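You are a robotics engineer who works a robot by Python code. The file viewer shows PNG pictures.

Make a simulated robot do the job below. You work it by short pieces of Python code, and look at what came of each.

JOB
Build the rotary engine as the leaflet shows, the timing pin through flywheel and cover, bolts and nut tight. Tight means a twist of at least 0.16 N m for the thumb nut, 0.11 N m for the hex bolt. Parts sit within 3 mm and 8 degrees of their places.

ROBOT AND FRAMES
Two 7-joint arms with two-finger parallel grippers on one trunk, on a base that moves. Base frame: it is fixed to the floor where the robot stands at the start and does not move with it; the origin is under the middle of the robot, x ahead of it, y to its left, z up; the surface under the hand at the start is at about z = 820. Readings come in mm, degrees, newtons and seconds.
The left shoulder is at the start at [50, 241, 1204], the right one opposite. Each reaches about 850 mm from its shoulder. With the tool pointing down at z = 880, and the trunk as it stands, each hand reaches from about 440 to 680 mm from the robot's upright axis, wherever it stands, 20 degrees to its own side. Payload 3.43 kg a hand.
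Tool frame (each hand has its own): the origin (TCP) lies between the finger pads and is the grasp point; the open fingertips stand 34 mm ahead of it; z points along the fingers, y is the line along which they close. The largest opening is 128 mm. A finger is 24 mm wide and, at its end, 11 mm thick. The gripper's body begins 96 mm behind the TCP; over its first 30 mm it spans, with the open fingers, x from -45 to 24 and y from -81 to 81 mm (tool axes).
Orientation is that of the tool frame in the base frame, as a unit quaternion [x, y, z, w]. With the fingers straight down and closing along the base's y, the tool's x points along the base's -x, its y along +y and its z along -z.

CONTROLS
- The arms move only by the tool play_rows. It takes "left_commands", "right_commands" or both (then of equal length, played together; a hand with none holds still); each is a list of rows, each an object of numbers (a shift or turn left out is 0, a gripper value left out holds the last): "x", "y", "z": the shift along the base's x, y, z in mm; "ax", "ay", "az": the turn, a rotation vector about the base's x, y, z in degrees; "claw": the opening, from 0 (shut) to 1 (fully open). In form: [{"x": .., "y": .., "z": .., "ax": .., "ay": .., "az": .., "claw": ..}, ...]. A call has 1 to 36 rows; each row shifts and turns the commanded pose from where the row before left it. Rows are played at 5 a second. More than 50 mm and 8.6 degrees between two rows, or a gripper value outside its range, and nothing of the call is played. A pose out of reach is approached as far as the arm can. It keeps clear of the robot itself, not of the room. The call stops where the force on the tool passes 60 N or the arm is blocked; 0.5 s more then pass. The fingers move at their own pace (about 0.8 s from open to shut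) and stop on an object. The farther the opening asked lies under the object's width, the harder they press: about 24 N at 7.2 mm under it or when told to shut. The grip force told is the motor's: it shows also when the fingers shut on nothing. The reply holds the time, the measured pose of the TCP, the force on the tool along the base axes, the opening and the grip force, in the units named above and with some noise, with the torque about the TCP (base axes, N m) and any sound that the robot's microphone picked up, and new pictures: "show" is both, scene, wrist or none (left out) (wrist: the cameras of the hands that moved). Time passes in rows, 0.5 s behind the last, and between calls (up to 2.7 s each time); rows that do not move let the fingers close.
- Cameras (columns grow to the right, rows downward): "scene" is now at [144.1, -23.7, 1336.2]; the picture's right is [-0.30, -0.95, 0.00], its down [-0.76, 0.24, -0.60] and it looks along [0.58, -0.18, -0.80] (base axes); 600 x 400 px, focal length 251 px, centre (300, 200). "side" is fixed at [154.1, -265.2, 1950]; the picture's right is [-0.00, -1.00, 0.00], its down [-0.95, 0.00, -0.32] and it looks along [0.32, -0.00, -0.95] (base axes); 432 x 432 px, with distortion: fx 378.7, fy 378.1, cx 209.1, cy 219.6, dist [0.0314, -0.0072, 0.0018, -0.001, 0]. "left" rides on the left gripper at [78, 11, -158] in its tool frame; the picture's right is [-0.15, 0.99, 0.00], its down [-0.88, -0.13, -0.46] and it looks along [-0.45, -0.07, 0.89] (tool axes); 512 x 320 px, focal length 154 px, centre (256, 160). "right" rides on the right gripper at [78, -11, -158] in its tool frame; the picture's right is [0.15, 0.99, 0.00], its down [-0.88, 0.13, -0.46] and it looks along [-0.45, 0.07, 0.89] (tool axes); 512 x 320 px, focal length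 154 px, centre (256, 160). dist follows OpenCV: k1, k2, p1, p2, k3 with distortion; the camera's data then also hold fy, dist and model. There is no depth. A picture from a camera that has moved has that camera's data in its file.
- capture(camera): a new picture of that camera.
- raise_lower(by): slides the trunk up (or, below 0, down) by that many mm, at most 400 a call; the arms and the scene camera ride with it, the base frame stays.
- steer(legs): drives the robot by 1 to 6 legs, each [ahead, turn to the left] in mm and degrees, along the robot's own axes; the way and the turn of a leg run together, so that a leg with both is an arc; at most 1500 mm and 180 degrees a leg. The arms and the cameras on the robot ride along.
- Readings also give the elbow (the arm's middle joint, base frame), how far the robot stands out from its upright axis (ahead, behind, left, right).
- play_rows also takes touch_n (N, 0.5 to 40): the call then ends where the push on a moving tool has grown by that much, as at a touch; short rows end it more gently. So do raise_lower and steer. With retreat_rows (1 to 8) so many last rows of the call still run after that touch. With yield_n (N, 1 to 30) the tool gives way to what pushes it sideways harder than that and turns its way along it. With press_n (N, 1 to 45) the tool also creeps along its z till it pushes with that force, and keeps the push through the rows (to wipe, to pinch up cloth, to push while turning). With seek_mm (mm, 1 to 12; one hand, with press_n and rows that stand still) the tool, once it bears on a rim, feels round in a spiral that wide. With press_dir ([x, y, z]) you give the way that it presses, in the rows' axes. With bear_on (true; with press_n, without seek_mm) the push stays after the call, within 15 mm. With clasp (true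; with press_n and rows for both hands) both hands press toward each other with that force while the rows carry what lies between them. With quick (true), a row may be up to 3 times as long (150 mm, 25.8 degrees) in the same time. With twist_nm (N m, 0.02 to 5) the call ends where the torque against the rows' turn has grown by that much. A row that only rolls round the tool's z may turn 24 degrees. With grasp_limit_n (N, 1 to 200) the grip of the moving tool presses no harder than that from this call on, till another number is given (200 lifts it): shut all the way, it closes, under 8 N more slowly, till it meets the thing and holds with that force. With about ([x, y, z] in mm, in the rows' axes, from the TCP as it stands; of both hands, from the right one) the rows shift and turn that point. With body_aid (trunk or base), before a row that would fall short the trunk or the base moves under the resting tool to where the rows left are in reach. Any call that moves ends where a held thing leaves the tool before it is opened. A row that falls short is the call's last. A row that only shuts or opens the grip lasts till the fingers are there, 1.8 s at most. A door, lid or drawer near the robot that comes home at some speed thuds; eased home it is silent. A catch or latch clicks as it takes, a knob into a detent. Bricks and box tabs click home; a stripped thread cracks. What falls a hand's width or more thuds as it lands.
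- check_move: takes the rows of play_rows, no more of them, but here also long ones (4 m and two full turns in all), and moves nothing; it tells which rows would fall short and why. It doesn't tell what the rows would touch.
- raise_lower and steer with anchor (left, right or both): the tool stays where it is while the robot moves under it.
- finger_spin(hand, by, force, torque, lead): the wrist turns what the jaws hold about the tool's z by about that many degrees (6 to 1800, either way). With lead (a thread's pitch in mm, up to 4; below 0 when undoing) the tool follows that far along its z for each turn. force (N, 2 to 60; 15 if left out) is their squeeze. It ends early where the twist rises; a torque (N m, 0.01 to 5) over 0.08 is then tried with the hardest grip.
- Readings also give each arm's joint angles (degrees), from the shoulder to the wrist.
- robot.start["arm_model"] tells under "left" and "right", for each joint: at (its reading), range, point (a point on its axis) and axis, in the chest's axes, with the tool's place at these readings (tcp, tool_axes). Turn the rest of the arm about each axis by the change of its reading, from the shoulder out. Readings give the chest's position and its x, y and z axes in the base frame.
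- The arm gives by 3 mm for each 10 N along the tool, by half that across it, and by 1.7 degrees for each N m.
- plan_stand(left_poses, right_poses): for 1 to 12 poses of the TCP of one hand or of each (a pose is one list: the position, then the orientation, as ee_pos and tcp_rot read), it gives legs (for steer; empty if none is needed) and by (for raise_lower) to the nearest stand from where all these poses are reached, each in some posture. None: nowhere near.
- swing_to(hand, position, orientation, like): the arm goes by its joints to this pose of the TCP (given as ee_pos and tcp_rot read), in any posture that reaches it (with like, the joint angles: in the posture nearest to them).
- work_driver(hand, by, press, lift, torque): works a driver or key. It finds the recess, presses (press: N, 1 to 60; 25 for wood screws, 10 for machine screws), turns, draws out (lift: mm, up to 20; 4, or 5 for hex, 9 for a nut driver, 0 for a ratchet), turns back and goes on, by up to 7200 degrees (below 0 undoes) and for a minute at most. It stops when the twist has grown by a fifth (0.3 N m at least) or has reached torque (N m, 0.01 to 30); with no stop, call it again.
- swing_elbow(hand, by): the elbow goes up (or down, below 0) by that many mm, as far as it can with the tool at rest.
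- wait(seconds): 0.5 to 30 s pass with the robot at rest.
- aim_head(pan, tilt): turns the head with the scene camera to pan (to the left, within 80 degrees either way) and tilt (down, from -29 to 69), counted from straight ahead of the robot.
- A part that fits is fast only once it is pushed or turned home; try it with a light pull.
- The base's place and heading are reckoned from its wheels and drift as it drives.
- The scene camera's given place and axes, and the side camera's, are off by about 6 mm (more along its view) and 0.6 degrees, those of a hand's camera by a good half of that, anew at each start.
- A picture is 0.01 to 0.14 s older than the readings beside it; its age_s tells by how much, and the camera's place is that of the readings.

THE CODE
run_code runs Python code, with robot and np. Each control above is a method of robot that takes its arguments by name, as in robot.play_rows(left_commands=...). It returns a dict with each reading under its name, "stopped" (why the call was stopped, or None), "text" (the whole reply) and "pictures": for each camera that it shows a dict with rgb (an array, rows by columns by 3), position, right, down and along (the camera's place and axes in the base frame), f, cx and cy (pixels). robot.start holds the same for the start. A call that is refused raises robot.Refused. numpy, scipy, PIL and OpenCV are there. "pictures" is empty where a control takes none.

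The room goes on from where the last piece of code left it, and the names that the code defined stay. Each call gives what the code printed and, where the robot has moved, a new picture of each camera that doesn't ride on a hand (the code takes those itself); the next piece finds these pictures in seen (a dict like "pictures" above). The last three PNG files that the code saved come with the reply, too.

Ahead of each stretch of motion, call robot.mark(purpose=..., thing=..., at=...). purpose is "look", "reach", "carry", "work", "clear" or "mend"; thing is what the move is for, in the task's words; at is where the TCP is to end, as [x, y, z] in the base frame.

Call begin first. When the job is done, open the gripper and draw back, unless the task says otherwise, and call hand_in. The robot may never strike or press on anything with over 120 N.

Request:
begin()

```text
The code runs in /workdir/runs/start0.
t: 0.0
left_ee_pos: [371.4, -38.4, 1133.2]
left_tcp_rot: [0.0, 1.0, -0.001, -0.001]
left_wrist_force: [0.8, 0.4, 0.0]
left_wrist_torque: [0.02, -0.03, 0.0]
left_grip_width: 127.9
left_grasp_force: 0.0
left_joint angles: [111.9, 6.4, -84.0, 90.8, -67.9, 97.6, -92.9]
left_elbow: [335.7, 257.2, 1322.7]
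right_ee_pos: [296.6, -412.3, 1046.1]
right_tcp_rot: [-0.001, 1.0, 0.001, -0.001]
right_wrist_force: [0.0, 0.4, -0.2]
right_wrist_torque: [0.02, -0.03, -0.01]
right_grip_width: 128.0
right_grasp_force: 0.0
right_joint angles: [31.2, 106.5, -23.3, 126.6, 106.6, -88.7, 28.8]
right_elbow: [22.3, -543.8, 1282.1]
trunk travel left (down, up): [-375.0, 26.0]
robot x, y, heading: [0.9, 1.1, -0.0]
stands out: [416.0, 280.0, 308.0, 610.0]
chest position: [-0.7, -0.5, 1203.4]
chest axes: [[1.0, 0.0, 0.0], [0.0, 1.0, 0.0], [0.0, 0.0, 1.0]]
head pan, tilt: [-17.7, 52.8]
at 0 s; pictures: scene, side
```

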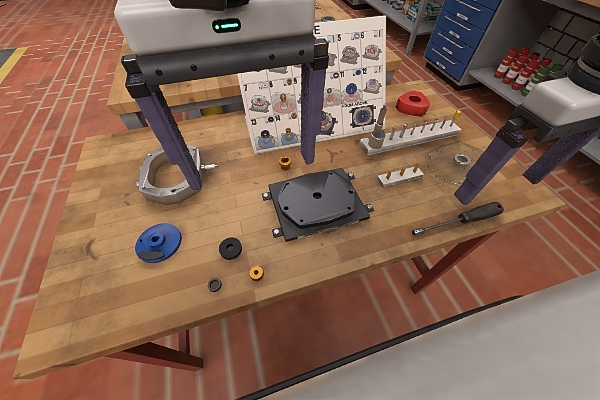

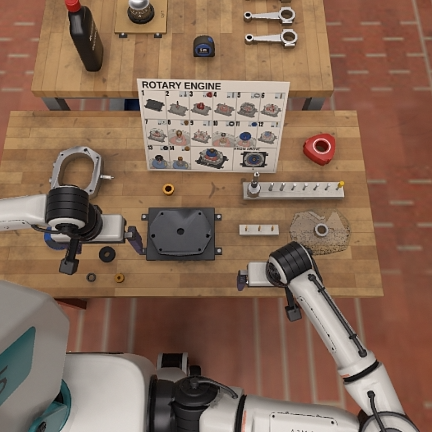

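```python
import numpy as np, cv2, json
from PIL import Image
print(robot.start.keys())
for k,v in robot.start.items():
    if k not in('pictures','text'): print(k,v)
def save(img,name,scale=1,crop=None):
    a=np.asarray(img)
    if crop is not None:
        x0,y0,x1,y1=crop; a=a[y0:y1,x0:x1]
    im=Image.fromarray(a.astype(np.uint8))
    if scale!=1: im=im.resize((int(im.width*scale),int(im.height*scale)),Image.LANCZOS)
    im.save(name)
P={}
for c in ['scene','side','left','right']:
    r=robot.capture(camera=c)
    print(r.keys())
    P[c]=r['pictures'][c]
    print(c,{k:v for k,v in P[c].items() if k!='rgb'})
save(P['left']['rgb'],'l.png',2)
save(P['right']['rgb'],'r.png',2)
save(P['side']['rgb'],'s.png',7,(130,70,300,185))
```

```text
dict_keys(['stopped', 'text', 't', 'left_ee_pos', 'left_tcp_rot', 'left_wrist_force', 'left_wrist_torque', 'left_grip_width', 'left_grasp_force', 'left_joint angles', 'left_elbow', 'right_ee_pos', 'right_tcp_rot', 'right_wrist_force', 'right_wrist_torque', 'right_grip_width', 'right_grasp_force', 'right_joint angles', 'right_elbow', 'trunk travel left (down, up)', 'robot x, y, heading', 'stands out', 'chest position', 'chest axes', 'head pan, tilt', 'pictures', 'arm_model'])
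stopped None
t 0.0
left_ee_pos [371.4, -38.4, 1133.2]
left_tcp_rot [0.0, 1.0, -0.001, -0.001]
left_wrist_force [0.8, 0.4, 0.0]
left_wrist_torque [0.02, -0.03, 0.0]
left_grip_width 127.9
left_grasp_force 0.0
left_joint angles [111.9, 6.4, -84.0, 90.8, -67.9, 97.6, -92.9]
left_elbow [335.7, 257.2, 1322.7]
right_ee_pos [296.6, -412.3, 1046.1]
right_tcp_rot [-0.001, 1.0, 0.001, -0.001]
right_wrist_force [0.0, 0.4, -0.2]
right_wrist_torque [0.02, -0.03, -0.01]
right_grip_width 128.0
right_grasp_force 0.0
right_joint angles [31.2, 106.5, -23.3, 126.6, 106.6, -88.7, 28.8]
right_elbow [22.3, -543.8, 1282.1]
trunk travel left (down, up) [-375.0, 26.0]
robot x, y, heading [0.9, 1.1, -0.0]
stands out [416.0, 280.0, 308.0, 610.0]
chest position [-0.7, -0.5, 1203.4]
chest axes [[1.0, 0.0, 0.0], [0.0, 1.0, 0.0], [0.0, 0.0, 1.0]]
head pan, tilt [-17.7, 52.8]
arm_model {'left': {'at': [111.92, 6.36, -84.02, 90.82, -67.89, 97.61, -92.89], 'range': [[-66.0, 170.0], [-23.0, 147.0], [-147.0, 147.0], [2.0, 144.0], [-164.0, 164.0], [-115.0, 115.0], [-172.0, 172.0]], 'point': [[50.0, 176.7, 0.0], [50.0, 241.1, 0.0], [135.7, 251.5, 34.5], [337.1, 255.7, 117.8], [360.4, 162.6, 138.0], [370.6, -39.3, 165.0], [370.6, -39.3, 110.0]], 'axis': [[0.0, -1.0, 0.0], [-0.3734, 0.0, 0.9277], [-0.922, -0.1108, -0.3711], [0.382, -0.1035, -0.9183], [-0.0502, 0.9899, -0.1324], [0.9987, 0.0506, -0.0001], [0.0001, 0.0001, 1.0]], 'slides': [False, False, False, False, False, False, False], 'tcp': [370.6, -39.3, -71.0], 'tool_axes': [[-1.0, -0.0002, 0.0001], [-0.0002, 1.0, -0.0001], [-0.0001, -0.0001, -1.0]]}, 'right': {'at': [31.23, 106.54, -23.28, 126.65, 106.64, -88.67, 28.75], 'range': [[-66.0, 170.0], [-23.0, 147.0], [-147.0, 147.0], [2.0, 144.0], [-164.0, 164.0], [-115.0, 115.0], [-172.0, 172.0]], 'point': [[50.0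, -176.8, 0.0], [50.0, -241.2, 0.0], [36.3, -330.3, 22.6], [23.9, -540.6, 78.5], [117.3, -511.0, 82.0], [296.0, -412.7, 77.3], [296.0, -412.7, 22.3]], 'axis': [[0.0, -1.0, 0.0], [-0.8551, 0.0, -0.5185], [-0.1476, -0.9586, 0.2435], [-0.1185, 0.2615, 0.9579], [0.8759, 0.4819, -0.0232], [0.482, -0.8762, -0.0002], [0.0, 0.0002, -1.0]], 'slides': [False, False, False, False, False, False, False], 'tcp': [296.0, -412.7, -158.7], 'tool_axes': [[-1.0, -0.0011, 0.0], [-0.0011, 1.0, 0.0002], [0.0, 0.0002, -1.0]]}}
dict_keys(['stopped', 'text', 'taken', 'pictures'])
scene {'position': array([ 144.1,  -23.7, 1336.2]), 'right': array([-0.3044, -0.9526,  0.    ]), 'down': array([-0.7591,  0.2425, -0.6042]), 'along': array([ 0.5755, -0.1839, -0.7969]), 'f': 251.2, 'cx': 300.0, 'cy': 200.0, 'age_s': 0.05}
dict_keys(['stopped', 'text', 'taken', 'pictures'])
side {'position': array([ 154.1, -265.2, 1950. ]), 'right': array([-0.0034, -1.    ,  0.    ]), 'down': array([-0.9468,  0.0032, -0.3217]), 'along': array([ 0.3217, -0.0011, -0.9468]), 'f': 378.7, 'cx': 209.1, 'cy': 219.6, 'fy': 378.1, 'dist': array([ 0.0314, -0.0072,  0.0018, -0.001 ,  0.    ]), 'model': 'radial', 'age_s': 0.101}
dict_keys(['stopped', 'text', 'taken', 'pictures'])
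left {'position': array([ 293.3,  -27.7, 1291.8]), 'right': array([ 1.463e-01,  9.892e-01, -9.000e-04]), 'down': array([ 0.8797, -0.1297,  0.4576]), 'along': array([ 0.4525, -0.0677, -0.8892]), 'f': 153.6, 'cx': 256.0, 'cy': 160.0, 'age_s': 0.035}
dict_keys(['stopped', 'text', 'taken', 'pictures'])
right {'position': array([ 218.9, -424.3, 1204.1]), 'right': array([-1.472e-01,  9.891e-01,  1.000e-04]), 'down': array([0.8802, 0.1309, 0.4562]), 'along': array([ 0.4512,  0.0672, -0.8898]), 'f': 153.6, 'cx': 256.0, 'cy': 160.0, 'age_s': 0.031}
at 0 s; pictures: l.png, r.png, s.png
```

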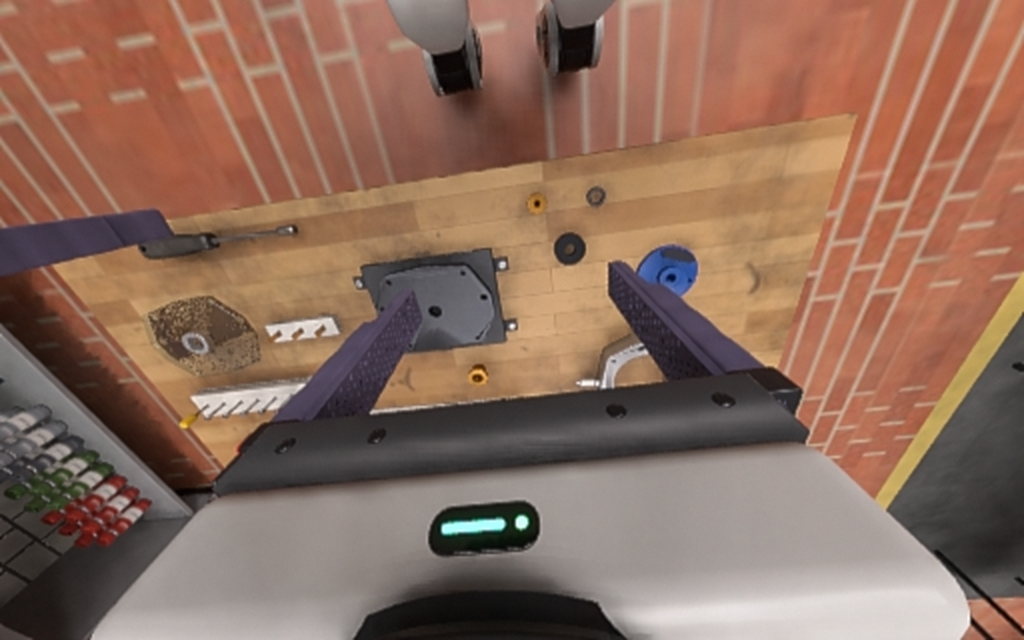

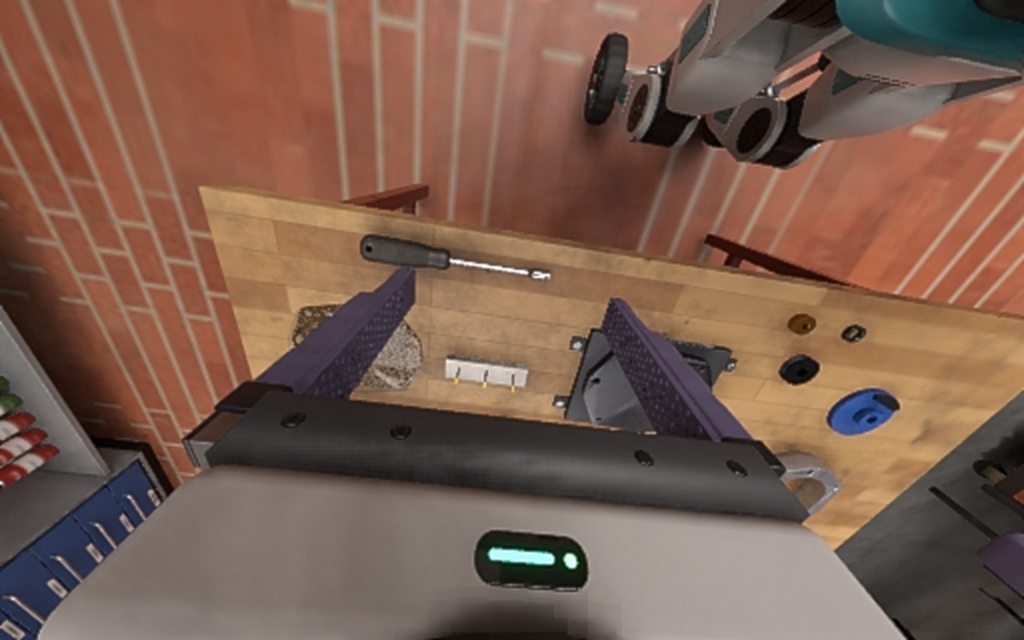

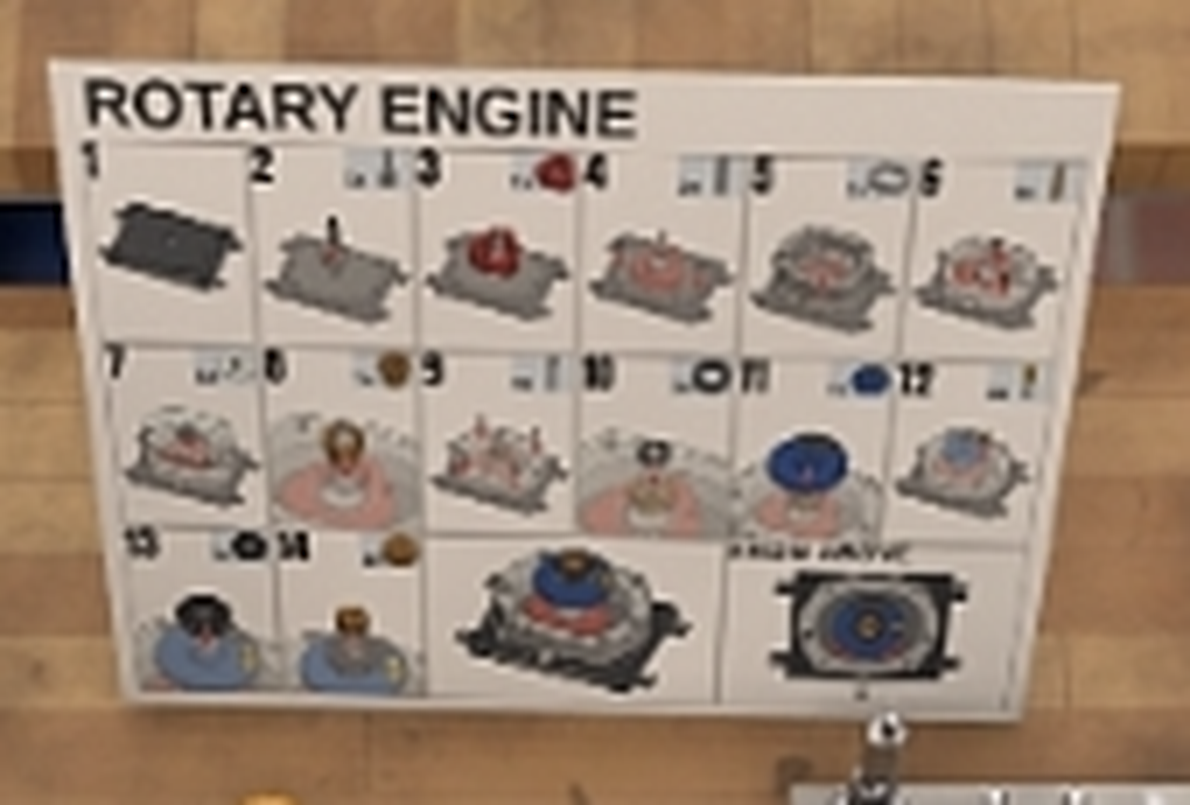

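```python
def grab(cam,n=6):
    acc=None
    for i in range(n):
        p=robot.capture(camera=cam)['pictures'][cam]
        a=p['rgb'].astype(np.float32)
        acc=a if acc is None else acc+a
    p=dict(p); p['rgb']=(acc/n).clip(0,255).astype(np.uint8); return p
S0=grab('scene',10); D0=grab('side',10)
save(S0['rgb'],'a.png',5,(220,0,510,200))
save(S0['rgb'],'b.png',4,(110,130,400,310))
save(D0['rgb'],'c.png',4,(30,110,380,310))
```

```text
at 0 s; pictures: a.png, b.png, c.png
```

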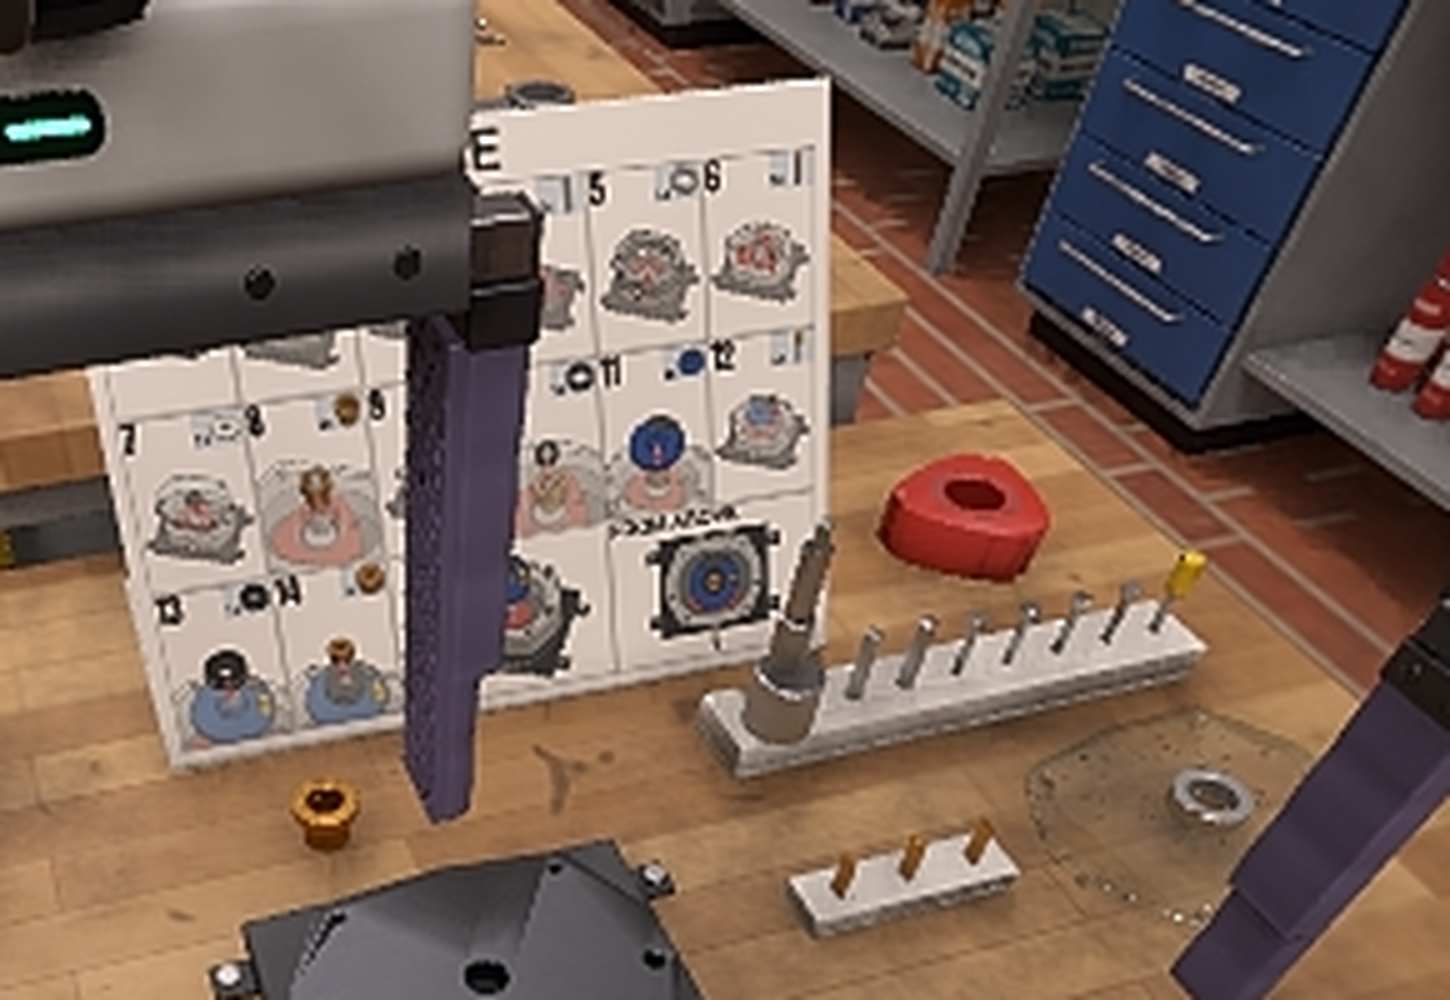

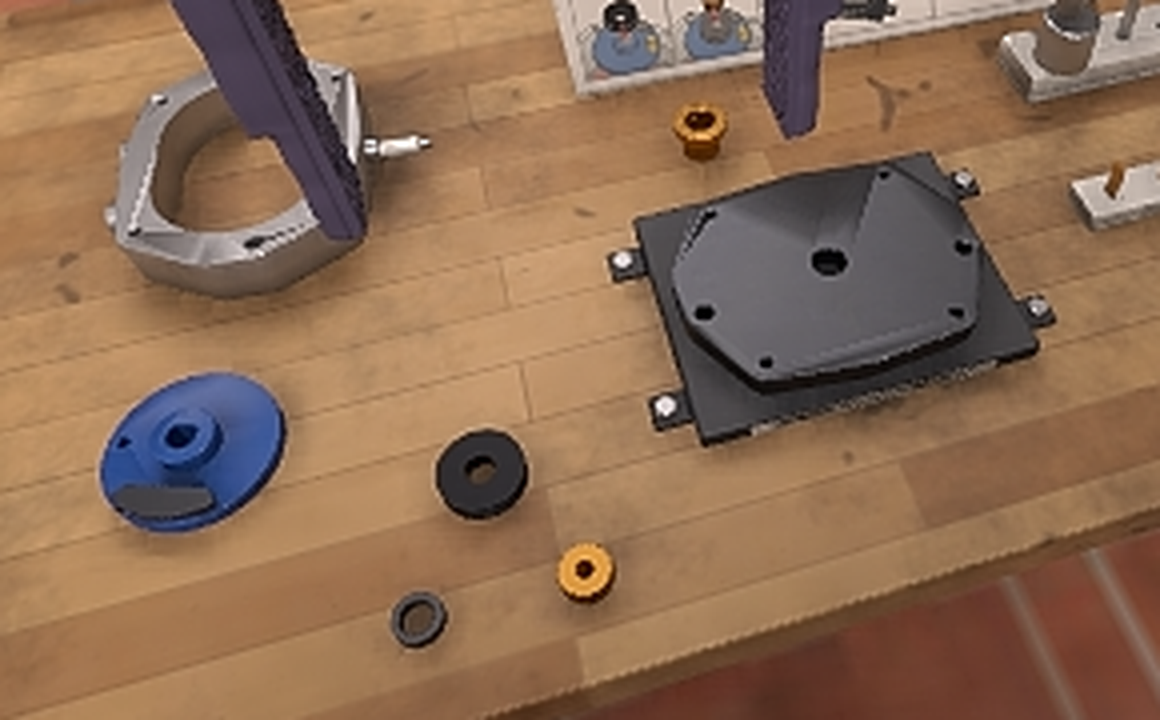

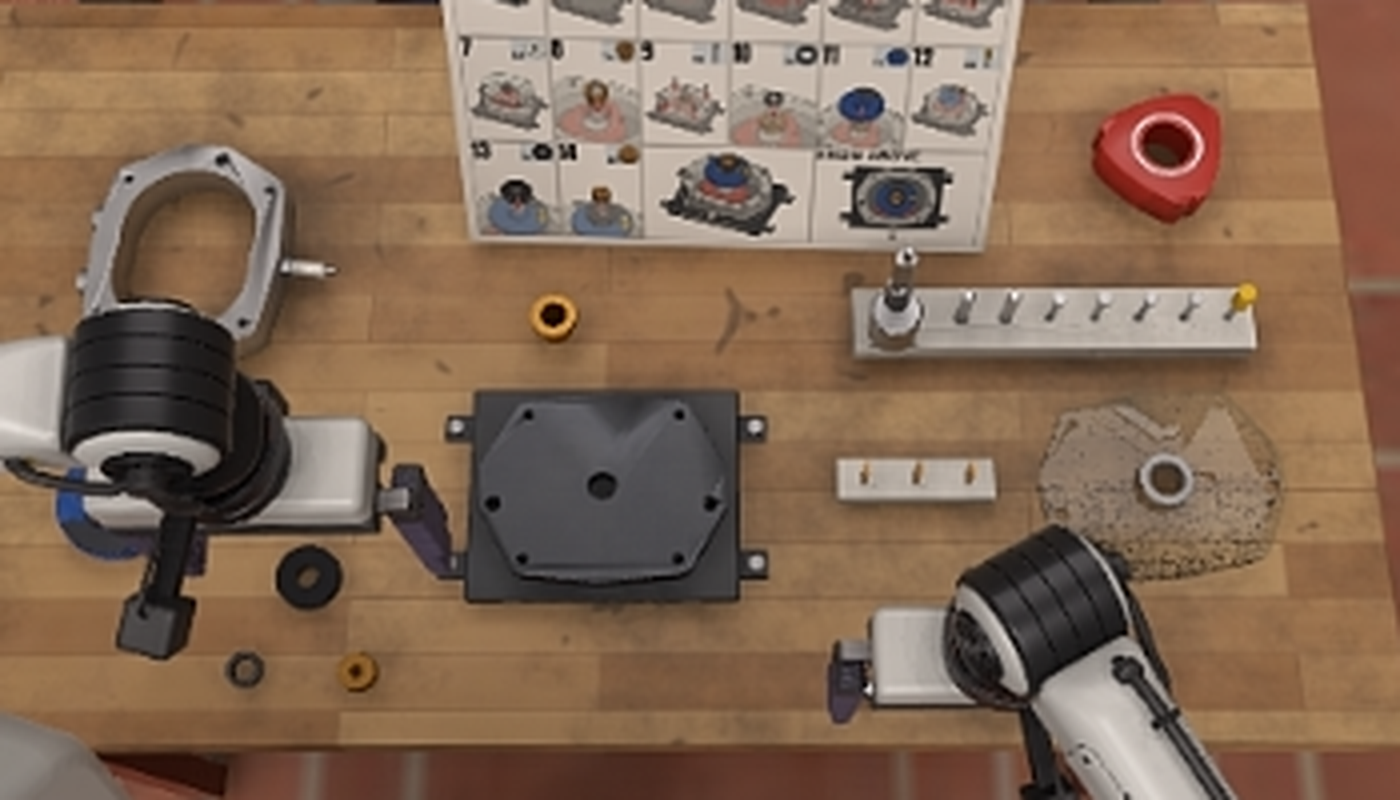

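```python
from scipy.spatial.transform import Rotation as Rot
from scipy.optimize import least_squares
def camR(p): return np.array([p['right'],p['down'],p['along']],float)
def proj(p,X):
    X=np.atleast_2d(np.asarray(X,float)); q=(X-np.asarray(p['position']))@camR(p).T
    x=q[:,0]/q[:,2]; y=q[:,1]/q[:,2]
    if 'dist' in p:
        k1,k2,p1,p2,k3=p['dist']; r2=x*x+y*y; s=1+k1*r2+k2*r2**2+k3*r2**3
        x,y=x*s+2*p1*x*y+p2*(r2+2*x*x), y*s+p1*(r2+2*y*y)+2*p2*x*y
    return np.stack([p['cx']+p['f']*x,p['cy']+p.get('fy',p['f'])*y],1)
def ray(p,uv):
    u,v=uv; x=(u-p['cx'])/p['f']; y=(v-p['cy'])/p.get('fy',p['f'])
    if 'dist' in p:
        x,y=cv2.undistortPoints(np.array([[[x,y]]],float),np.eye(3),np.array(p['dist'],float))[0,0]
    d=np.array([x,y,1])@camR(p); return d/np.linalg.norm(d)
def onz(p,uv,z):
    d=ray(p,uv); o=np.asarray(p['position'],float); return o+d*(z-o[2])/d[2]
def tri(obs):
    A=np.zeros((3,3)); b=np.zeros(3)
    for p,uv in obs:
        d=ray(p,uv); M=np.eye(3)-np.outer(d,d); A+=M; b+=M@np.asarray(p['position'],float)
    X=np.linalg.solve(A,b); return X,[np.round(proj(p,X)[0]-np.array(uv),1).tolist() for p,uv in obs]
np.set_printoptions(precision=1,suppress=True,linewidth=160)
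a=lambda x,y:(220+x/5,y/5); b=lambda x,y:(110+x/4,130+y/4); c=lambda x,y:(30+x/4,110+y/4); s=lambda x,y:(130+x/7,70+y/7)
pts={'center':(b(829,261),c(602,485)),'boltFL':(b(711,215),c(529,414)),'boltFR':(b(884,174),c(679,414)),'boltNL':(b(766,362),c(522,559)),'boltNR':(b(956,313),c(678,559)),
'dowL':(b(704,313),c(492,503)),'dowR':(b(963,246),c(712,503)),'bush':(b(700,121),c(553,315)),'washer':(b(481,469),c(308,576)),'nut':(b(585,570),c(357,671)),'ring':(b(419,617),c(244,669)),
'shafttop':(a(824,524),c(906,257)),'rotor':(a(975,493),c(1166,143)),'coverring':(a(1213,795),c(1166,479)),'pin':(a(1190,557),c(1247,293)),'dow1':(a(872,634),c(968,297)),'dow2':(a(925,622),c(1013,297)),
'bolt1':(a(976,620),c(1059,299)),'bolt4':(a(1131,588),c(1194,299)),'seal1':(a(848,856),c(866,467)),'seal3':(a(984,820),c(970,467)),'plugtip':(b(430,143),c(338,270)),
'leafBL':(a(172,770),s(133,703)),'leafTR':(a(829,78),s(1119,86)),'hh1':(b(159,100),c(129,178)),'hh2':(b(337,72),c(270,190))}
for k,(u1,u2) in pts.items():
    X,e=tri([(S0,u1),(D0,u2)]); print(k,X,e)
print(onz(D0,s(1024,719),822),onz(D0,s(133,703),822))
```

```text
center [ 489.4 -179.2  857.8] [[0.5, 0.3], [-0.3, -0.3]]
boltFL [ 546.7 -121.7  857.5] [[0.6, 0.3], [-0.5, -0.3]]
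boltFR [ 545.5 -237.2  859. ] [[0.4, 0.2], [-0.2, -0.2]]
boltNL [ 432.7 -120.9  856.9] [[0.6, 0.4], [-0.4, -0.4]]
boltNR [ 432.2 -237.   855.6] [[0.4, 0.3], [-0.2, -0.3]]
dowL [475.7 -96.8 857.3] [[0.6, 0.3], [-0.4, -0.3]]
dowR [ 475.6 -261.9  857. ] [[0.6, 0.4], [-0.4, -0.5]]
bush [ 628.5 -137.6  858.9] [[0.6, 0.2], [-0.5, -0.3]]
washer [425.2  42.6 838.6] [[1.3, 0.3], [-0.9, -0.4]]
nut [354.8   1.4 832.2] [[1.1, 0.5], [-0.7, -0.5]]
ring [356.2  84.7 833.4] [[1.4, 0.2], [-0.9, -0.3]]
shafttop [ 620.1 -399.5  979.5] [[0.6, 0.3], [-0.4, -0.4]]
rotor [ 771.4 -629.6  869.4] [[-0.1, -0.1], [0.1, 0.1]]
coverring [ 493.6 -607.3  851. ] [[-0.1, -0.1], [0.1, 0.1]]
pin [ 624.2 -664.9  905.4] [[0.3, 0.2], [-0.1, -0.2]]
dow1 [ 625.3 -456.9  897.5] [[0.3, 0.2], [-0.2, -0.2]]
dow2 [ 625.1 -490.8  898. ] [[0.3, 0.2], [-0.2, -0.3]]
bolt1 [ 626.2 -527.5  890.7] [[0.2, 0.1], [-0.1, -0.2]]
bolt4 [ 624.1 -629.7  892.5] [[-0.1, -0.0], [0.1, 0.1]]
seal1 [ 499.  -378.   869.1] [[0.2, 0.2], [-0.1, -0.2]]
seal3 [ 497.4 -455.2  873.1] [[0.2, 0.1], [-0.1, -0.2]]
plugtip [672.3  37.9 849.7] [[1.5, 0.3], [-1.2, -0.4]]
leafBL [705.9 -67.7 832.8] [[1.3, 0.4], [-1.1, -0.6]]
leafTR [ 834.9 -485.4 1098.8] [[0.1, 0.0], [-0.0, -0.1]]
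hh1 [738.8 200.7 876.8] [[1.6, 0.0], [-1.3, -0.1]]
hh2 [726.5  86.8 880.5] [[1.1, 0.1], [-0.9, -0.2]]
[ 699.5 -487.6  822. ] [709.1 -69.6 822. ]
at 0 s; pictures: none, as the robot has not moved
```

```python
Q0=[0,1,0,0]
def quat(yaw=0,tilt=0,roll=0):
    # tool down, yawed about base z ; tilt about tool y (positive: fingers lean away from the camera side)
    R=Rot.from_euler('z',yaw,degrees=True)*Rot.from_euler('y',-tilt,degrees=True)*Rot.from_euler('x',roll,degrees=True)*Rot.from_quat(Q0)
    return R.as_quat().tolist()
def pose(p,yaw=0,tilt=0): return list(map(float,p))+quat(yaw,tilt)
R_=[pose([620,-400,950]),pose([620,-400,1020]),pose([771,-630,870]),pose([489,-179,880]),pose([489,-179,1030]),pose([624,-665,900]),pose([494,-607,860]),pose([498,-378,880])]
L_=[pose([690,150,880]),pose([489,-179,900]),pose([489,-179,1030]),pose([628,-138,870]),pose([356,85,860]),pose([355,1,860]),pose([450,170,860])]
for kw in [dict(right_poses=R_),dict(left_poses=L_),dict(left_poses=L_,right_poses=R_),dict(left_poses=L_[:4],right_poses=R_)]:
    try:
        r=robot.plan_stand(**kw); print(r['text'])
    except Exception as e: print('ERR',e)
for nm,u1,u2 in [('kneeR',(455/2,92/2),(770/2,165/2))]:
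    print(tri([(P['left'],u1),(P['right'],u2)]))
print(onz(D0,c(700,745),825),onz(D0,c(1400,745),825),onz(D0,c(1310,20),825))
```

```text
legs: [[0.0, -71.6], [237.2, 0.0], [0.0, 101.6]]
by: -100.0
legs: [[0.0, -63.4], [167.7, 0.0], [0.0, 33.4]]
by: -300.0
legs: None
by: None
legs: None
by: None
(array([183.2, -94.4, 756.8]), [[-0.6, -4.8], [-3.0, 4.4]])
[ 298.9 -253.7  825. ] [ 298.7 -764.4  825. ] [ 916.3 -779.3  825. ]
at 0 s; pictures: scene, side
```

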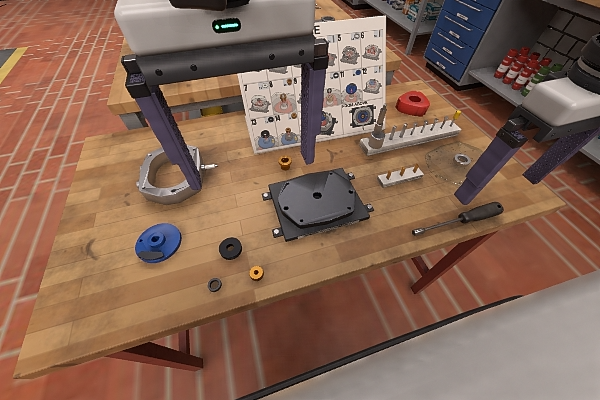

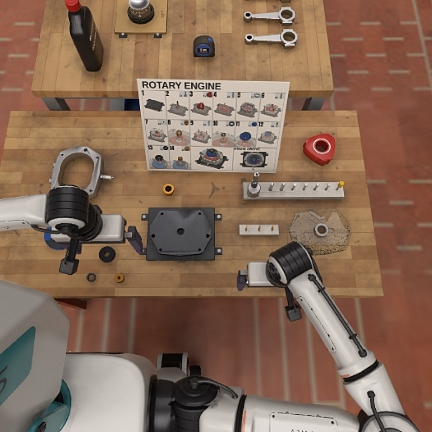

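```python
AM=robot.start['arm_model']
def fk(hand,q,full=False):
    m=AM[hand]; R=np.eye(3); t=np.zeros(3); pts=[]
    for i in range(7):
        p=np.array(m['point'][i]); ax=np.array(m['axis'][i]); ax=ax/np.linalg.norm(ax)
        Ri=cv2.Rodrigues(ax*np.radians(q[i]-m['at'][i]))[0]
        pts.append(R@p+t)
        t=t+R@(p-Ri@p); R=R@Ri
    T=R@np.array(m['tcp'])+t; A=R@np.array(m['tool_axes']).T
    return (T,A,pts) if full else (T,A)
for h in ['left','right']:
    print(h,fk(h,[0,0,0,0,0,0,0],True))
ST=robot.start
def chk(hand,p,q,st=None):
    st=st or ST
    d=np.array(p)-np.array(st[hand+'_ee_pos']); rv=(Rot.from_quat(q)*Rot.from_quat(st[hand+'_tcp_rot']).inv()).as_rotvec(degrees=True)
    row=dict(x=d[0],y=d[1],z=d[2],ax=rv[0],ay=rv[1],az=rv[2]); row={k:float(v) for k,v in row.items()}
    return robot.check_move(**{hand+'_commands':[row]})
for p in [(340,50,880),(340,50,1030),(380,50,880),(420,50,880),(489,-179,880),(620,-400,950),(250,-240,860)]:
    r=chk('right',p,Q0); print(p,r['text'])
for p in [(340,50,880),(205,231,860),(489,-179,880),(355,1,860),(690,150,880)]:
    r=chk('left',p,Q0); print(p,r['text'])
print(r.keys())
```

```text
left (array([  50.1,  241.2, -846. ]), array([[-1.,  0., -0.],
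       [ 0.,  1., -0.],
       [ 0., -0., -1.]]), [array([ 50. , 176.7,   0. ]), array([ 50. , 241.1,   0. ]), array([ 50. , 241.2, -93. ]), array([  70.1,  241.2, -310. ]), array([  50.1,  241.2, -406. ]), array([  50.1,  241.2, -610. ]), array([  50.1,  241.2, -665. ])])
right (array([  50.1, -241.3, -846. ]), array([[-1., -0.,  0.],
       [-0.,  1., -0.],
       [-0., -0., -1.]]), [array([  50. , -176.8,    0. ]), array([  50. , -241.2,    0. ]), array([  50. , -241.2,  -92.9]), array([  70. , -241.2, -310. ]), array([  50.1, -241.2, -406. ]), array([  50.1, -241.2, -610. ]), array([  50.1, -241.2, -665. ])])
(340, 50, 880) right hand would fall short: row 1 (row 1: the arm would meet the other arm; short by 197.0 mm and 0.0 degrees; no clear posture reaches the last pose from here; it does with the base 100.0 mm ahead and 0.0 to the left; it does with the tool turned by [11.0, -11.0, 0.0] degrees about the base axes; with body_aid the robot looks for a place from which the rows are in reach)
(340, 50, 1030) right hand would fall short: row 1 (row 1: the arm would meet the other arm; short by 185.0 mm and 0.0 degrees; no clear posture reaches the last pose from here; it does with the base 100.0 mm ahead and 0.0 to the left and the trunk moved by -150.0; it does with the tool turned by [21.0, -21.0, 0.0] degrees about the base axes; with body_aid the robot looks for a place from which the rows are in reach)
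(380, 50, 880) right hand would fall short: row 1 (row 1: the arm would meet the other arm; short by 223.0 mm and 0.0 degrees; no clear posture reaches the last pose from here; it does with the base 100.0 mm ahead and 0.0 to the left; it does with the tool turned by [0.0, 15.0, 0.0] degrees about the base axes; with body_aid the robot looks for a place from which the rows are in reach)
(420, 50, 880) right hand would fall short: row 1 (row 1: the arm would meet the other arm; short by 230.0 mm and 0.0 degrees; no clear posture reaches the last pose from here; it does with the base 100.0 mm ahead and 0.0 to the left; it does with the tool turned by [11.0, 11.0, 0.0] degrees about the base axes; with body_aid the robot looks for a place from which the rows are in reach)
(489, -179, 880) every row is in reach
(620, -400, 950) every row is in reach
(250, -240, 860) right hand would fall short: row 1 (row 1: joint 4 at its end (1 is at the shoulder); short by 76.0 mm and 0.0 degrees; another posture of the arm reaches the last pose; with body_aid the robot looks for a place from which the rows are in reach)
(340, 50, 880) every row is in reach
(205, 231, 860) left hand would fall short: row 1 (row 1: joint 4 at its end (1 is at the shoulder); short by 128.0 mm and 0.0 degrees; the last pose is in reach with the trunk moved by -300.0 mm; with body_aid the robot looks for a place from which the rows are in reach)
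(489, -179, 880) left hand would fall short: row 1 (row 1: the arm would meet the robot's body; short by 74.0 mm and 0.0 degrees; no clear posture reaches the last pose from here; it does with the tool turned by [-11.0, -11.0, 0.0] degrees about the base axes; with body_aid the robot looks for a place from which the rows are in reach)
(355, 1, 860) every row is in reach
(690, 150, 880) left hand would fall short: row 1 (row 1: the arm is stretched; short by 58.0 mm and 0.0 degrees; no clear posture reaches the last pose from here; it does with the base 100.0 mm ahead and 0.0 to the left; it does with the tool turned by [0.0, -30.0, 0.0] degrees about the base axes; with body_aid the robot looks for a place from which the rows are in reach)
dict_keys(['stopped', 'text', 'left hand would fall short', 'pictures'])
at 0 s; pictures: scene, side
```

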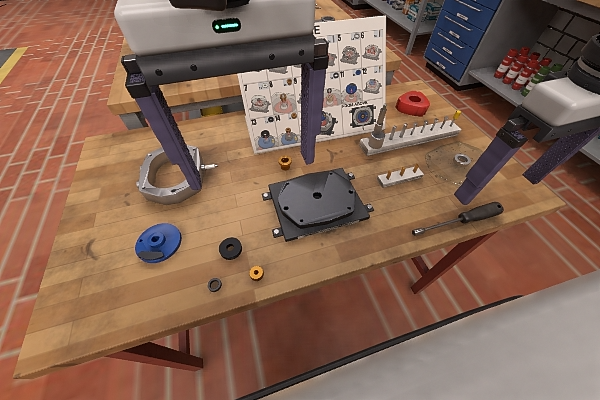

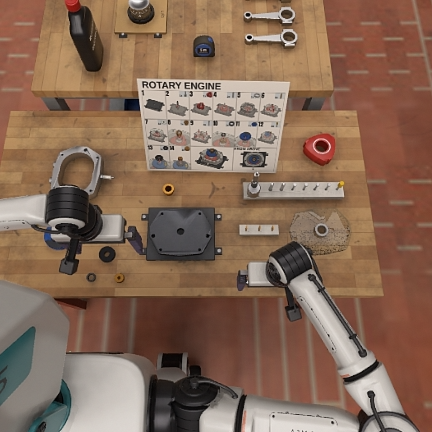

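```python
L0=grab('left',6); R0=grab('right',6)
save(L0['rgb'],'a.png',5,(150,0,380,130))
save(R0['rgb'],'b.png',4,(150,0,512,180))
save(D0['rgb'],'c.png',4,(0,270,330,432))
```

```text
at 0 s; pictures: a.png, b.png, c.png
```

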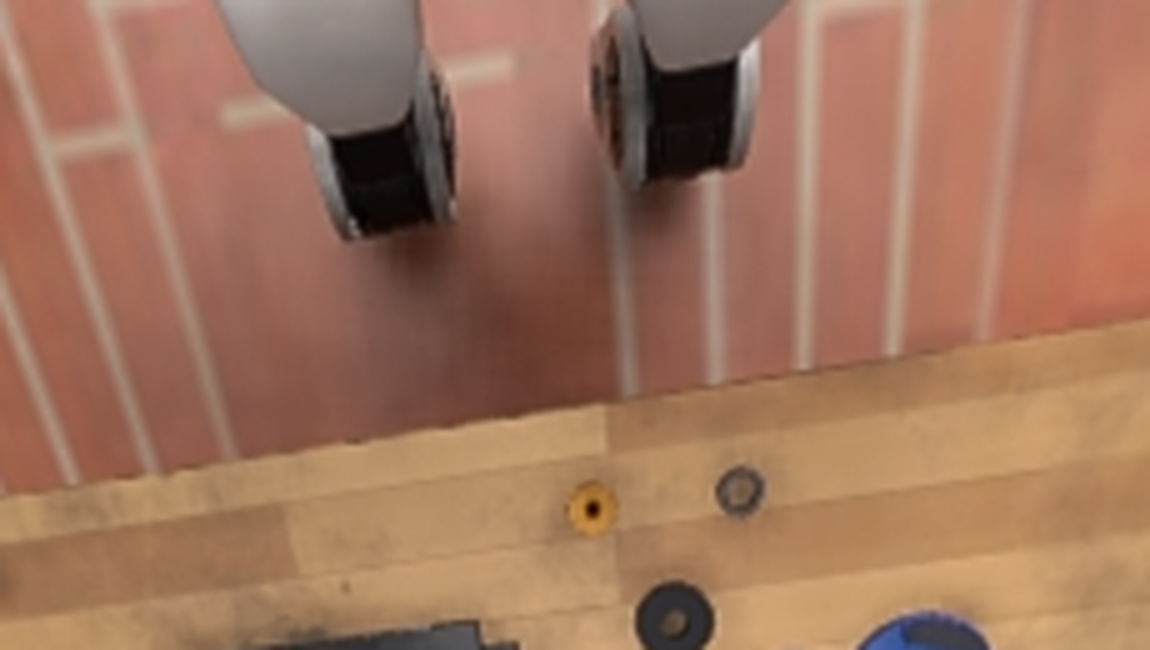

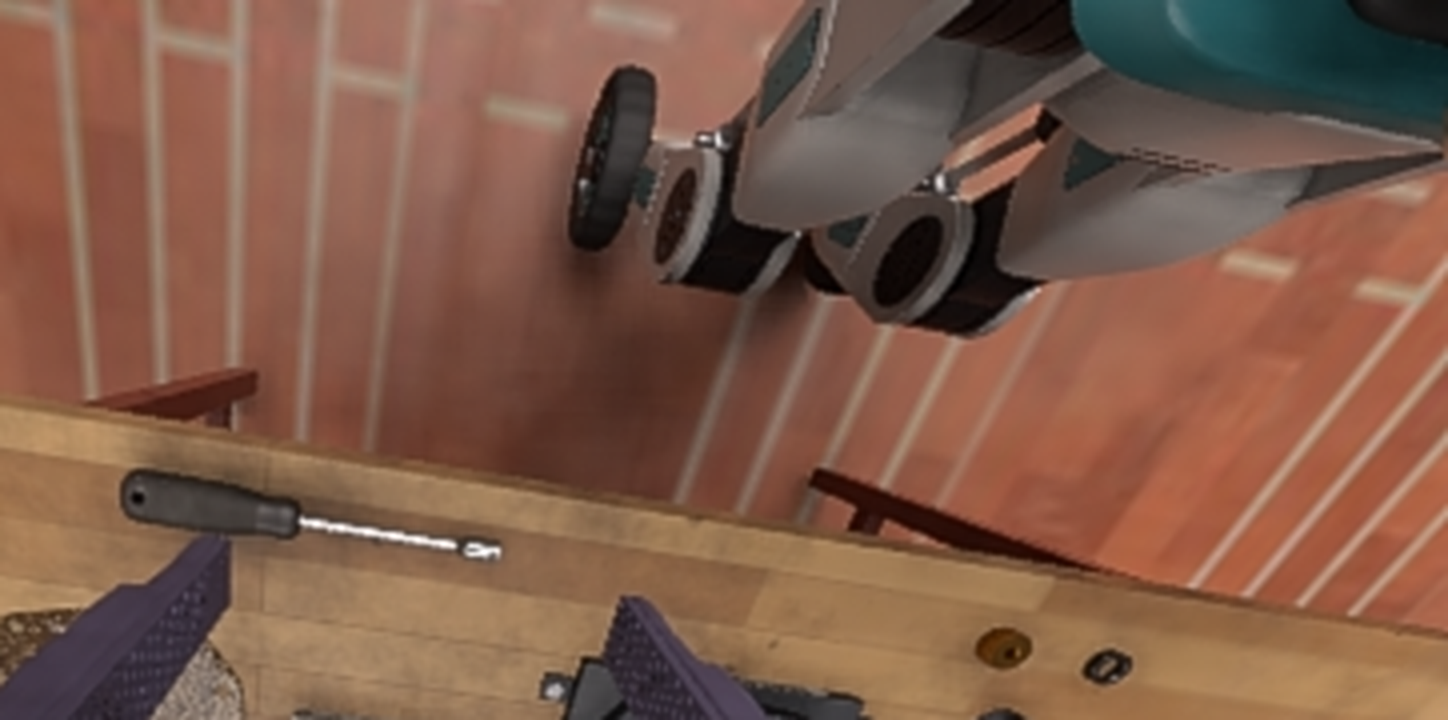

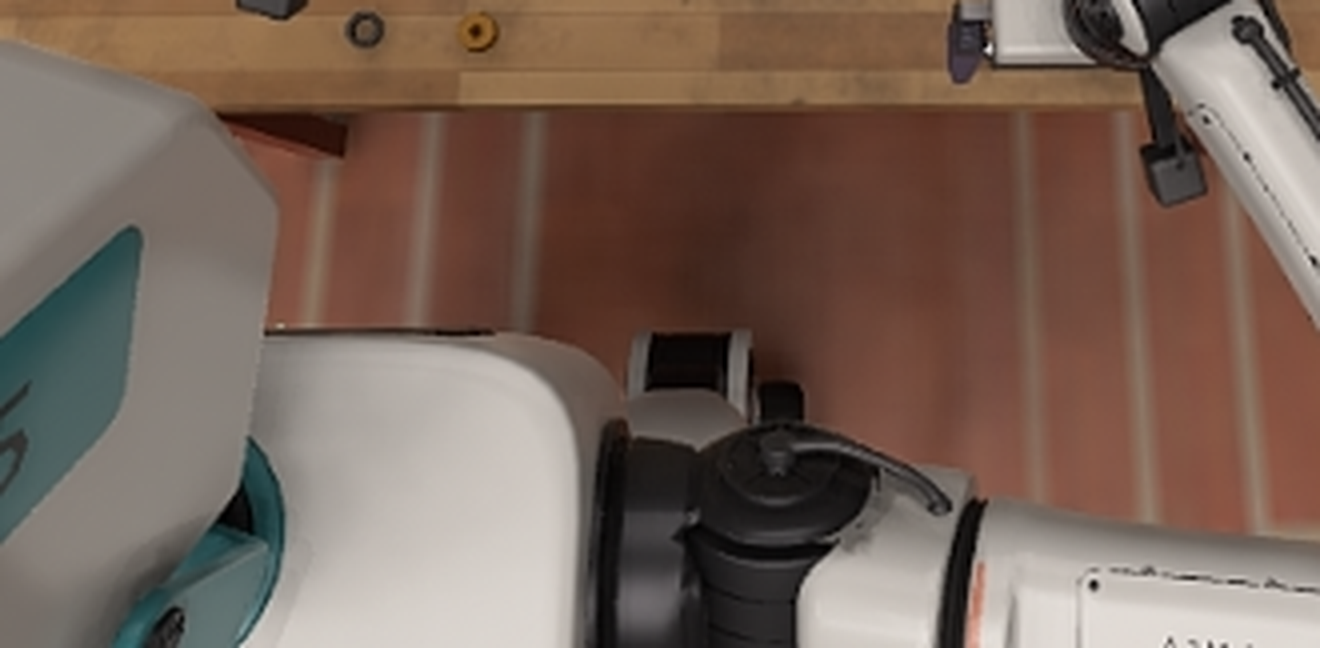

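```python
print(tri([(D0,(690/4,270+333/4)),(L0,(150+390/5,236/5)),(R0,(150+710/4,290/4))]))
print(tri([(L0,(150+690/5,178/5)),(R0,(150+940/4,335/4))]))
print('thigh end',tri([(L0,(150+370/5,128/5)),(R0,(150+790/4,228/4))]))
print('feet',onz(R0,(150+250/4,385/4),0),onz(R0,(150+820/4,480/4),0),onz(D0,(345/4,270+150/4),0))
def stand_of(r):
    if r['legs'] is None: return None
    x=y=h=0
    for d,t in r['legs']:
        x+=d*np.cos(np.radians(h)); y+=d*np.sin(np.radians(h)); h+=t
    return round(x),round(y),round(h),r['by']
for x in [700,740,780,820,860,900]:
    r=robot.plan_stand(right_poses=[pose([x,-440,880])],left_poses=[pose([x,40,880])]); print(x,stand_of(r))
for x in [760,820,880,940,1000]:
    r=robot.plan_stand(right_poses=[pose([x,-440,880])]); print(x,stand_of(r))
```

```text
(array([ 141.5, -130.7,  457.8]), [[0.2, -0.7], [0.1, -0.6], [-0.1, -0.1]])
(array([143.7, 132.9, 458.2]), [[-0.1, 0.6], [0.4, -0.5]])
thigh end (array([  96.7, -118.5,  561.4]), [[0.0, 0.1], [0.1, -0.1]])
feet [ 361.2 -722.5    0. ] [370.7 376.4   0. ] [353.3 349.5   0. ]
700 (150, -150, 0, -100.0)
740 (150, -150, 0, -100.0)
780 (150, -225, 0, -100.0)
820 None
860 None
900 None
760 (75, -225, 60, 0.0)
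820 (75, -300, 60, -100.0)
880 (75, -300, 60, -100.0)
940 (674, -1050, 90, -100.0)
1000 (749, -1050, 90, -100.0)
at 0 s; pictures: scene, side
```

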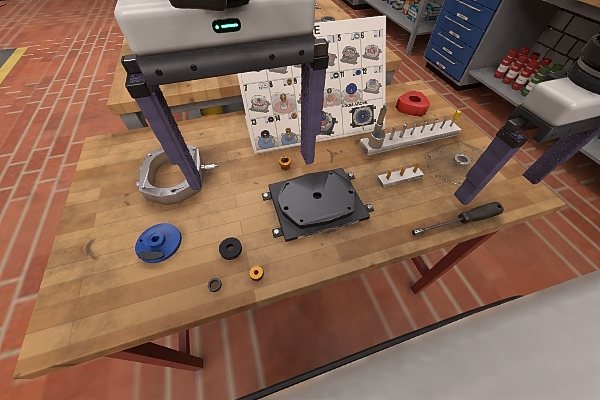

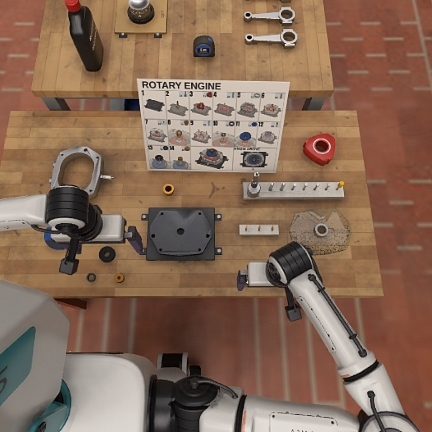

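```python
import time
AR=[pose([780,-440,880])]; AL=[pose([780,40,880])]
def test(hand,p,yaws=(0,45,90,-45,-90,180),tilt=0):
    out=[]
    for y in yaws:
        kw=dict(right_poses=list(AR),left_poses=list(AL)); kw[hand+'_poses'].append(pose(p,y,tilt))
        out.append((y,stand_of(robot.plan_stand(**kw))))
    print(hand,p,out)
t0=time.time()
test('right',[771,-630,860],(0,90))
test('right',[489,-179,880],(0,45,90))
test('right',[489,-179,1030],(0,45,90))
test('right',[624,-665,900],(0,))
print(time.time()-t0)
test('left',[690,150,880],(0,-90))
test('left',[489,-179,900],(0,-45,-90))
test('left',[489,-179,1030],(0,-45,-90))
test('left',[356,85,860],(0,-90,90))
test('left',[355,1,860],(0,-90,90))
print(time.time()-t0)
```

```text
right [771, -630, 860] [(0, None), (90, None)]
right [489, -179, 880] [(0, None), (45, None), (90, None)]
right [489, -179, 1030] [(0, None), (45, None), (90, None)]
right [624, -665, 900] [(0, (150, -225, 0, -100.0))]
1.877307415008545
left [690, 150, 880] [(0, (150, -225, 0, -100.0)), (-90, (150, -225, 0, -100.0))]
left [489, -179, 900] [(0, (150, -225, 0, -100.0)), (-45, (150, -225, 0, -100.0)), (-90, (150, -225, 0, -100.0))]
left [489, -179, 1030] [(0, (150, -225, 0, -100.0)), (-45, (150, -225, 0, -100.0)), (-90, (150, -225, 0, -100.0))]
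left [356, 85, 860] [(0, None), (-90, None), (90, None)]
left [355, 1, 860] [(0, None), (-90, None), (90, None)]
4.705740690231323
at 0 s; pictures: scene, side
```

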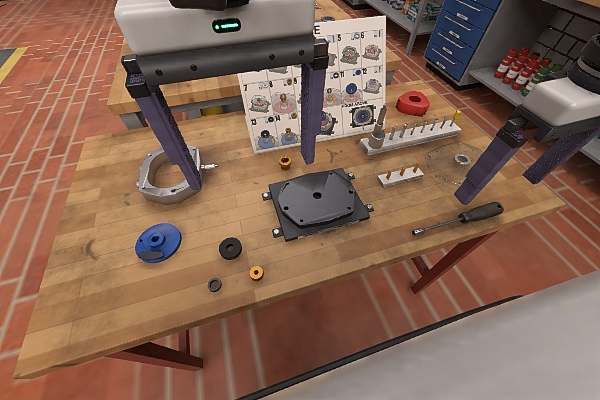

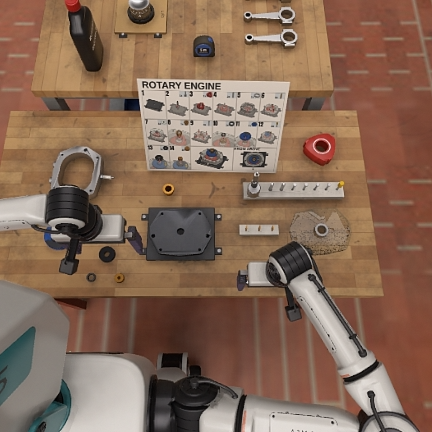

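```python
def ony(p,uv,y):
    d=ray(p,uv); o=np.asarray(p['position'],float); return o+d*(y-o[1])/d[1]
for uv in [(1100,275),(1200,255),(1290,215),(1448,165)]:
    print('Lthigh',ony(R0,(150+uv[0]/4,uv[1]/4),110),ony(R0,(150+uv[0]/4,uv[1]/4),150))
for uv in [(870,215),(950,170),(1030,110),(1080,60)]:
    print('Rthigh',ony(R0,(150+uv[0]/4,uv[1]/4),-110),ony(R0,(150+uv[0]/4,uv[1]/4),-80))
for uv in [(1130,85),(1250,120),(1440,140)]:
    print('belly',ony(R0,(150+uv[0]/4,uv[1]/4),-80),ony(R0,(150+uv[0]/4,uv[1]/4),0),ony(R0,(150+uv[0]/4,uv[1]/4),80))
for p in [(340,0,880),(340,0,980),(340,0,1130),(360,-60,980),(360,-90,980),(360,-90,900),(400,-90,980),(420,-90,980),(300,-60,980),(300,-60,900),(300,0,900)]:
    for yaw in (0,-60):
        r=chk('left',p,quat(yaw)); print(p,yaw,r['text'][:200])
```

```text
Lthigh [103.1 110.  628.6] [ 94.4 150.  585.6]
Lthigh [ 95.  110.  695.3] [ 85.7 150.  657.2]
Lthigh [ 76.6 110.  734.3] [ 65.9 150.  699.2]
Lthigh [ 61.8 110.  793. ] [ 50.1 150.  762.2]
Rthigh [  99.2 -110.   658.8] [ 87.8 -80.  606.7]
Rthigh [  84.4 -110.   725.7] [ 71.6 -80.  680.1]
Rthigh [  65.7 -110.   770.4] [ 51.1 -80.  729. ]
Rthigh [  50.1 -110.   789. ] [ 34.  -80.  749.4]
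belly [ 56.2 -80.  791.2] [ 18.4   0.  695.3] [-19.4  80.  599.3]
belly [ 87.3 -80.  862.6] [ 56.7   0.  783.2] [ 26.1  80.  703.9]
belly [109.2 -80.  932.1] [ 83.7   0.  869. ] [ 58.2  80.  805.8]
(340, 0, 880) 0 every row is in reach
(340, 0, 880) -60 every row is in reach
(340, 0, 980) 0 every row is in reach
(340, 0, 980) -60 every row is in reach
(340, 0, 1130) 0 every row is in reach
(340, 0, 1130) -60 every row is in reach
(360, -60, 980) 0 every row is in reach
(360, -60, 980) -60 every row is in reach
(360, -90, 980) 0 every row is in reach
(360, -90, 980) -60 every row is in reach
(360, -90, 900) 0 every row is in reach
(360, -90, 900) -60 every row is in reach
(400, -90, 980) 0 every row is in reach
(400, -90, 980) -60 every row is in reach
(420, -90, 980) 0 every row is in reach
(420, -90, 980) -60 every row is in reach
(300, -60, 980) 0 every row is in reach
(300, -60, 980) -60 every row is in reach
(300, -60, 900) 0 every row is in reach
(300, -60, 900) -60 every row is in reach
(300, 0, 900) 0 every row is in reach
(300, 0, 900) -60 every row is in reach
at 0 s; pictures: scene, side
```

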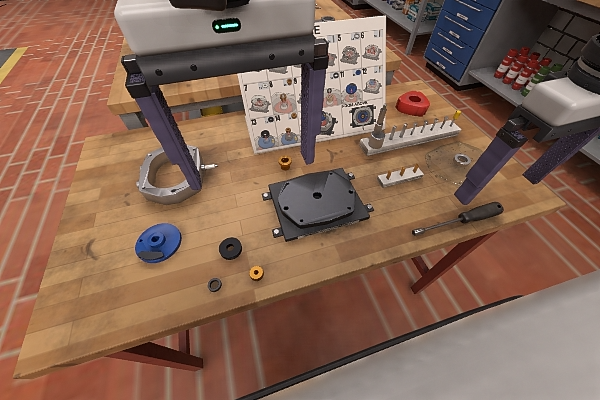

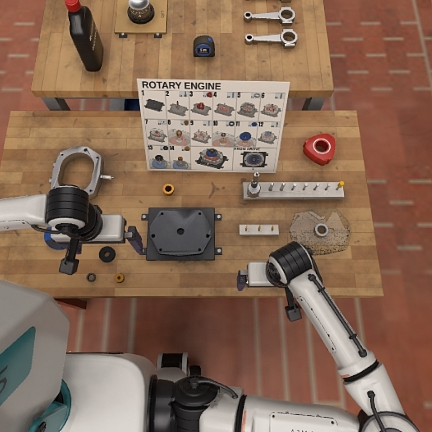

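```python
robot.mark(purpose='reach',thing='stand in front of the engine base, for the eccentric shaft',at=[500,-566,1046])
r=robot.steer(legs=[[0,-75],[184,0],[100,87]])
ST=r; print(r['text'])
L1=grab('left',6); R1=grab('right',6); S1=grab('scene',6); D1=grab('side',6)
save(L1['rgb'],'l.png',2.5); save(R1['rgb'],'r.png',2.5)
```

```text
t: 8.5
left_ee_pos: [494.7, -187.6, 1133.4]
left_tcp_rot: [-0.11, 0.994, 0.0, 0.0]
left_wrist_force: [0.8, -0.2, 0.6]
left_wrist_torque: [0.0, 0.01, 0.01]
left_grip_width: 127.9
left_grasp_force: 0.0
left_joint angles: [111.9, 6.4, -84.0, 90.8, -67.9, 97.6, -92.8]
left_elbow: [398.8, 93.7, 1319.2]
right_ee_pos: [505.0, -566.8, 1045.0]
right_tcp_rot: [-0.111, 0.994, 0.0, 0.001]
right_wrist_force: [-0.1, -1.1, 0.2]
right_wrist_torque: [0.04, 0.01, 0.0]
right_grip_width: 128.0
right_grasp_force: 0.1
right_joint angles: [31.1, 106.4, -23.1, 126.5, 106.6, -88.8, 28.8]
right_elbow: [266.5, -749.0, 1280.3]
trunk travel left (down, up): [-375.0, 26.0]
robot x, y, heading: [125.8, -232.5, 12.3]
stands out: [416.0, 280.0, 308.0, 610.0]
chest position: [124.4, -229.2, 1203.6]
chest axes: [[0.9758, 0.2186, 0.0001], [-0.2186, 0.9758, 0.0002], [0.0, -0.0003, 1.0]]
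head pan, tilt: [-17.7, 52.8]
at 9 s; pictures: scene, side, l.png, r.png
```

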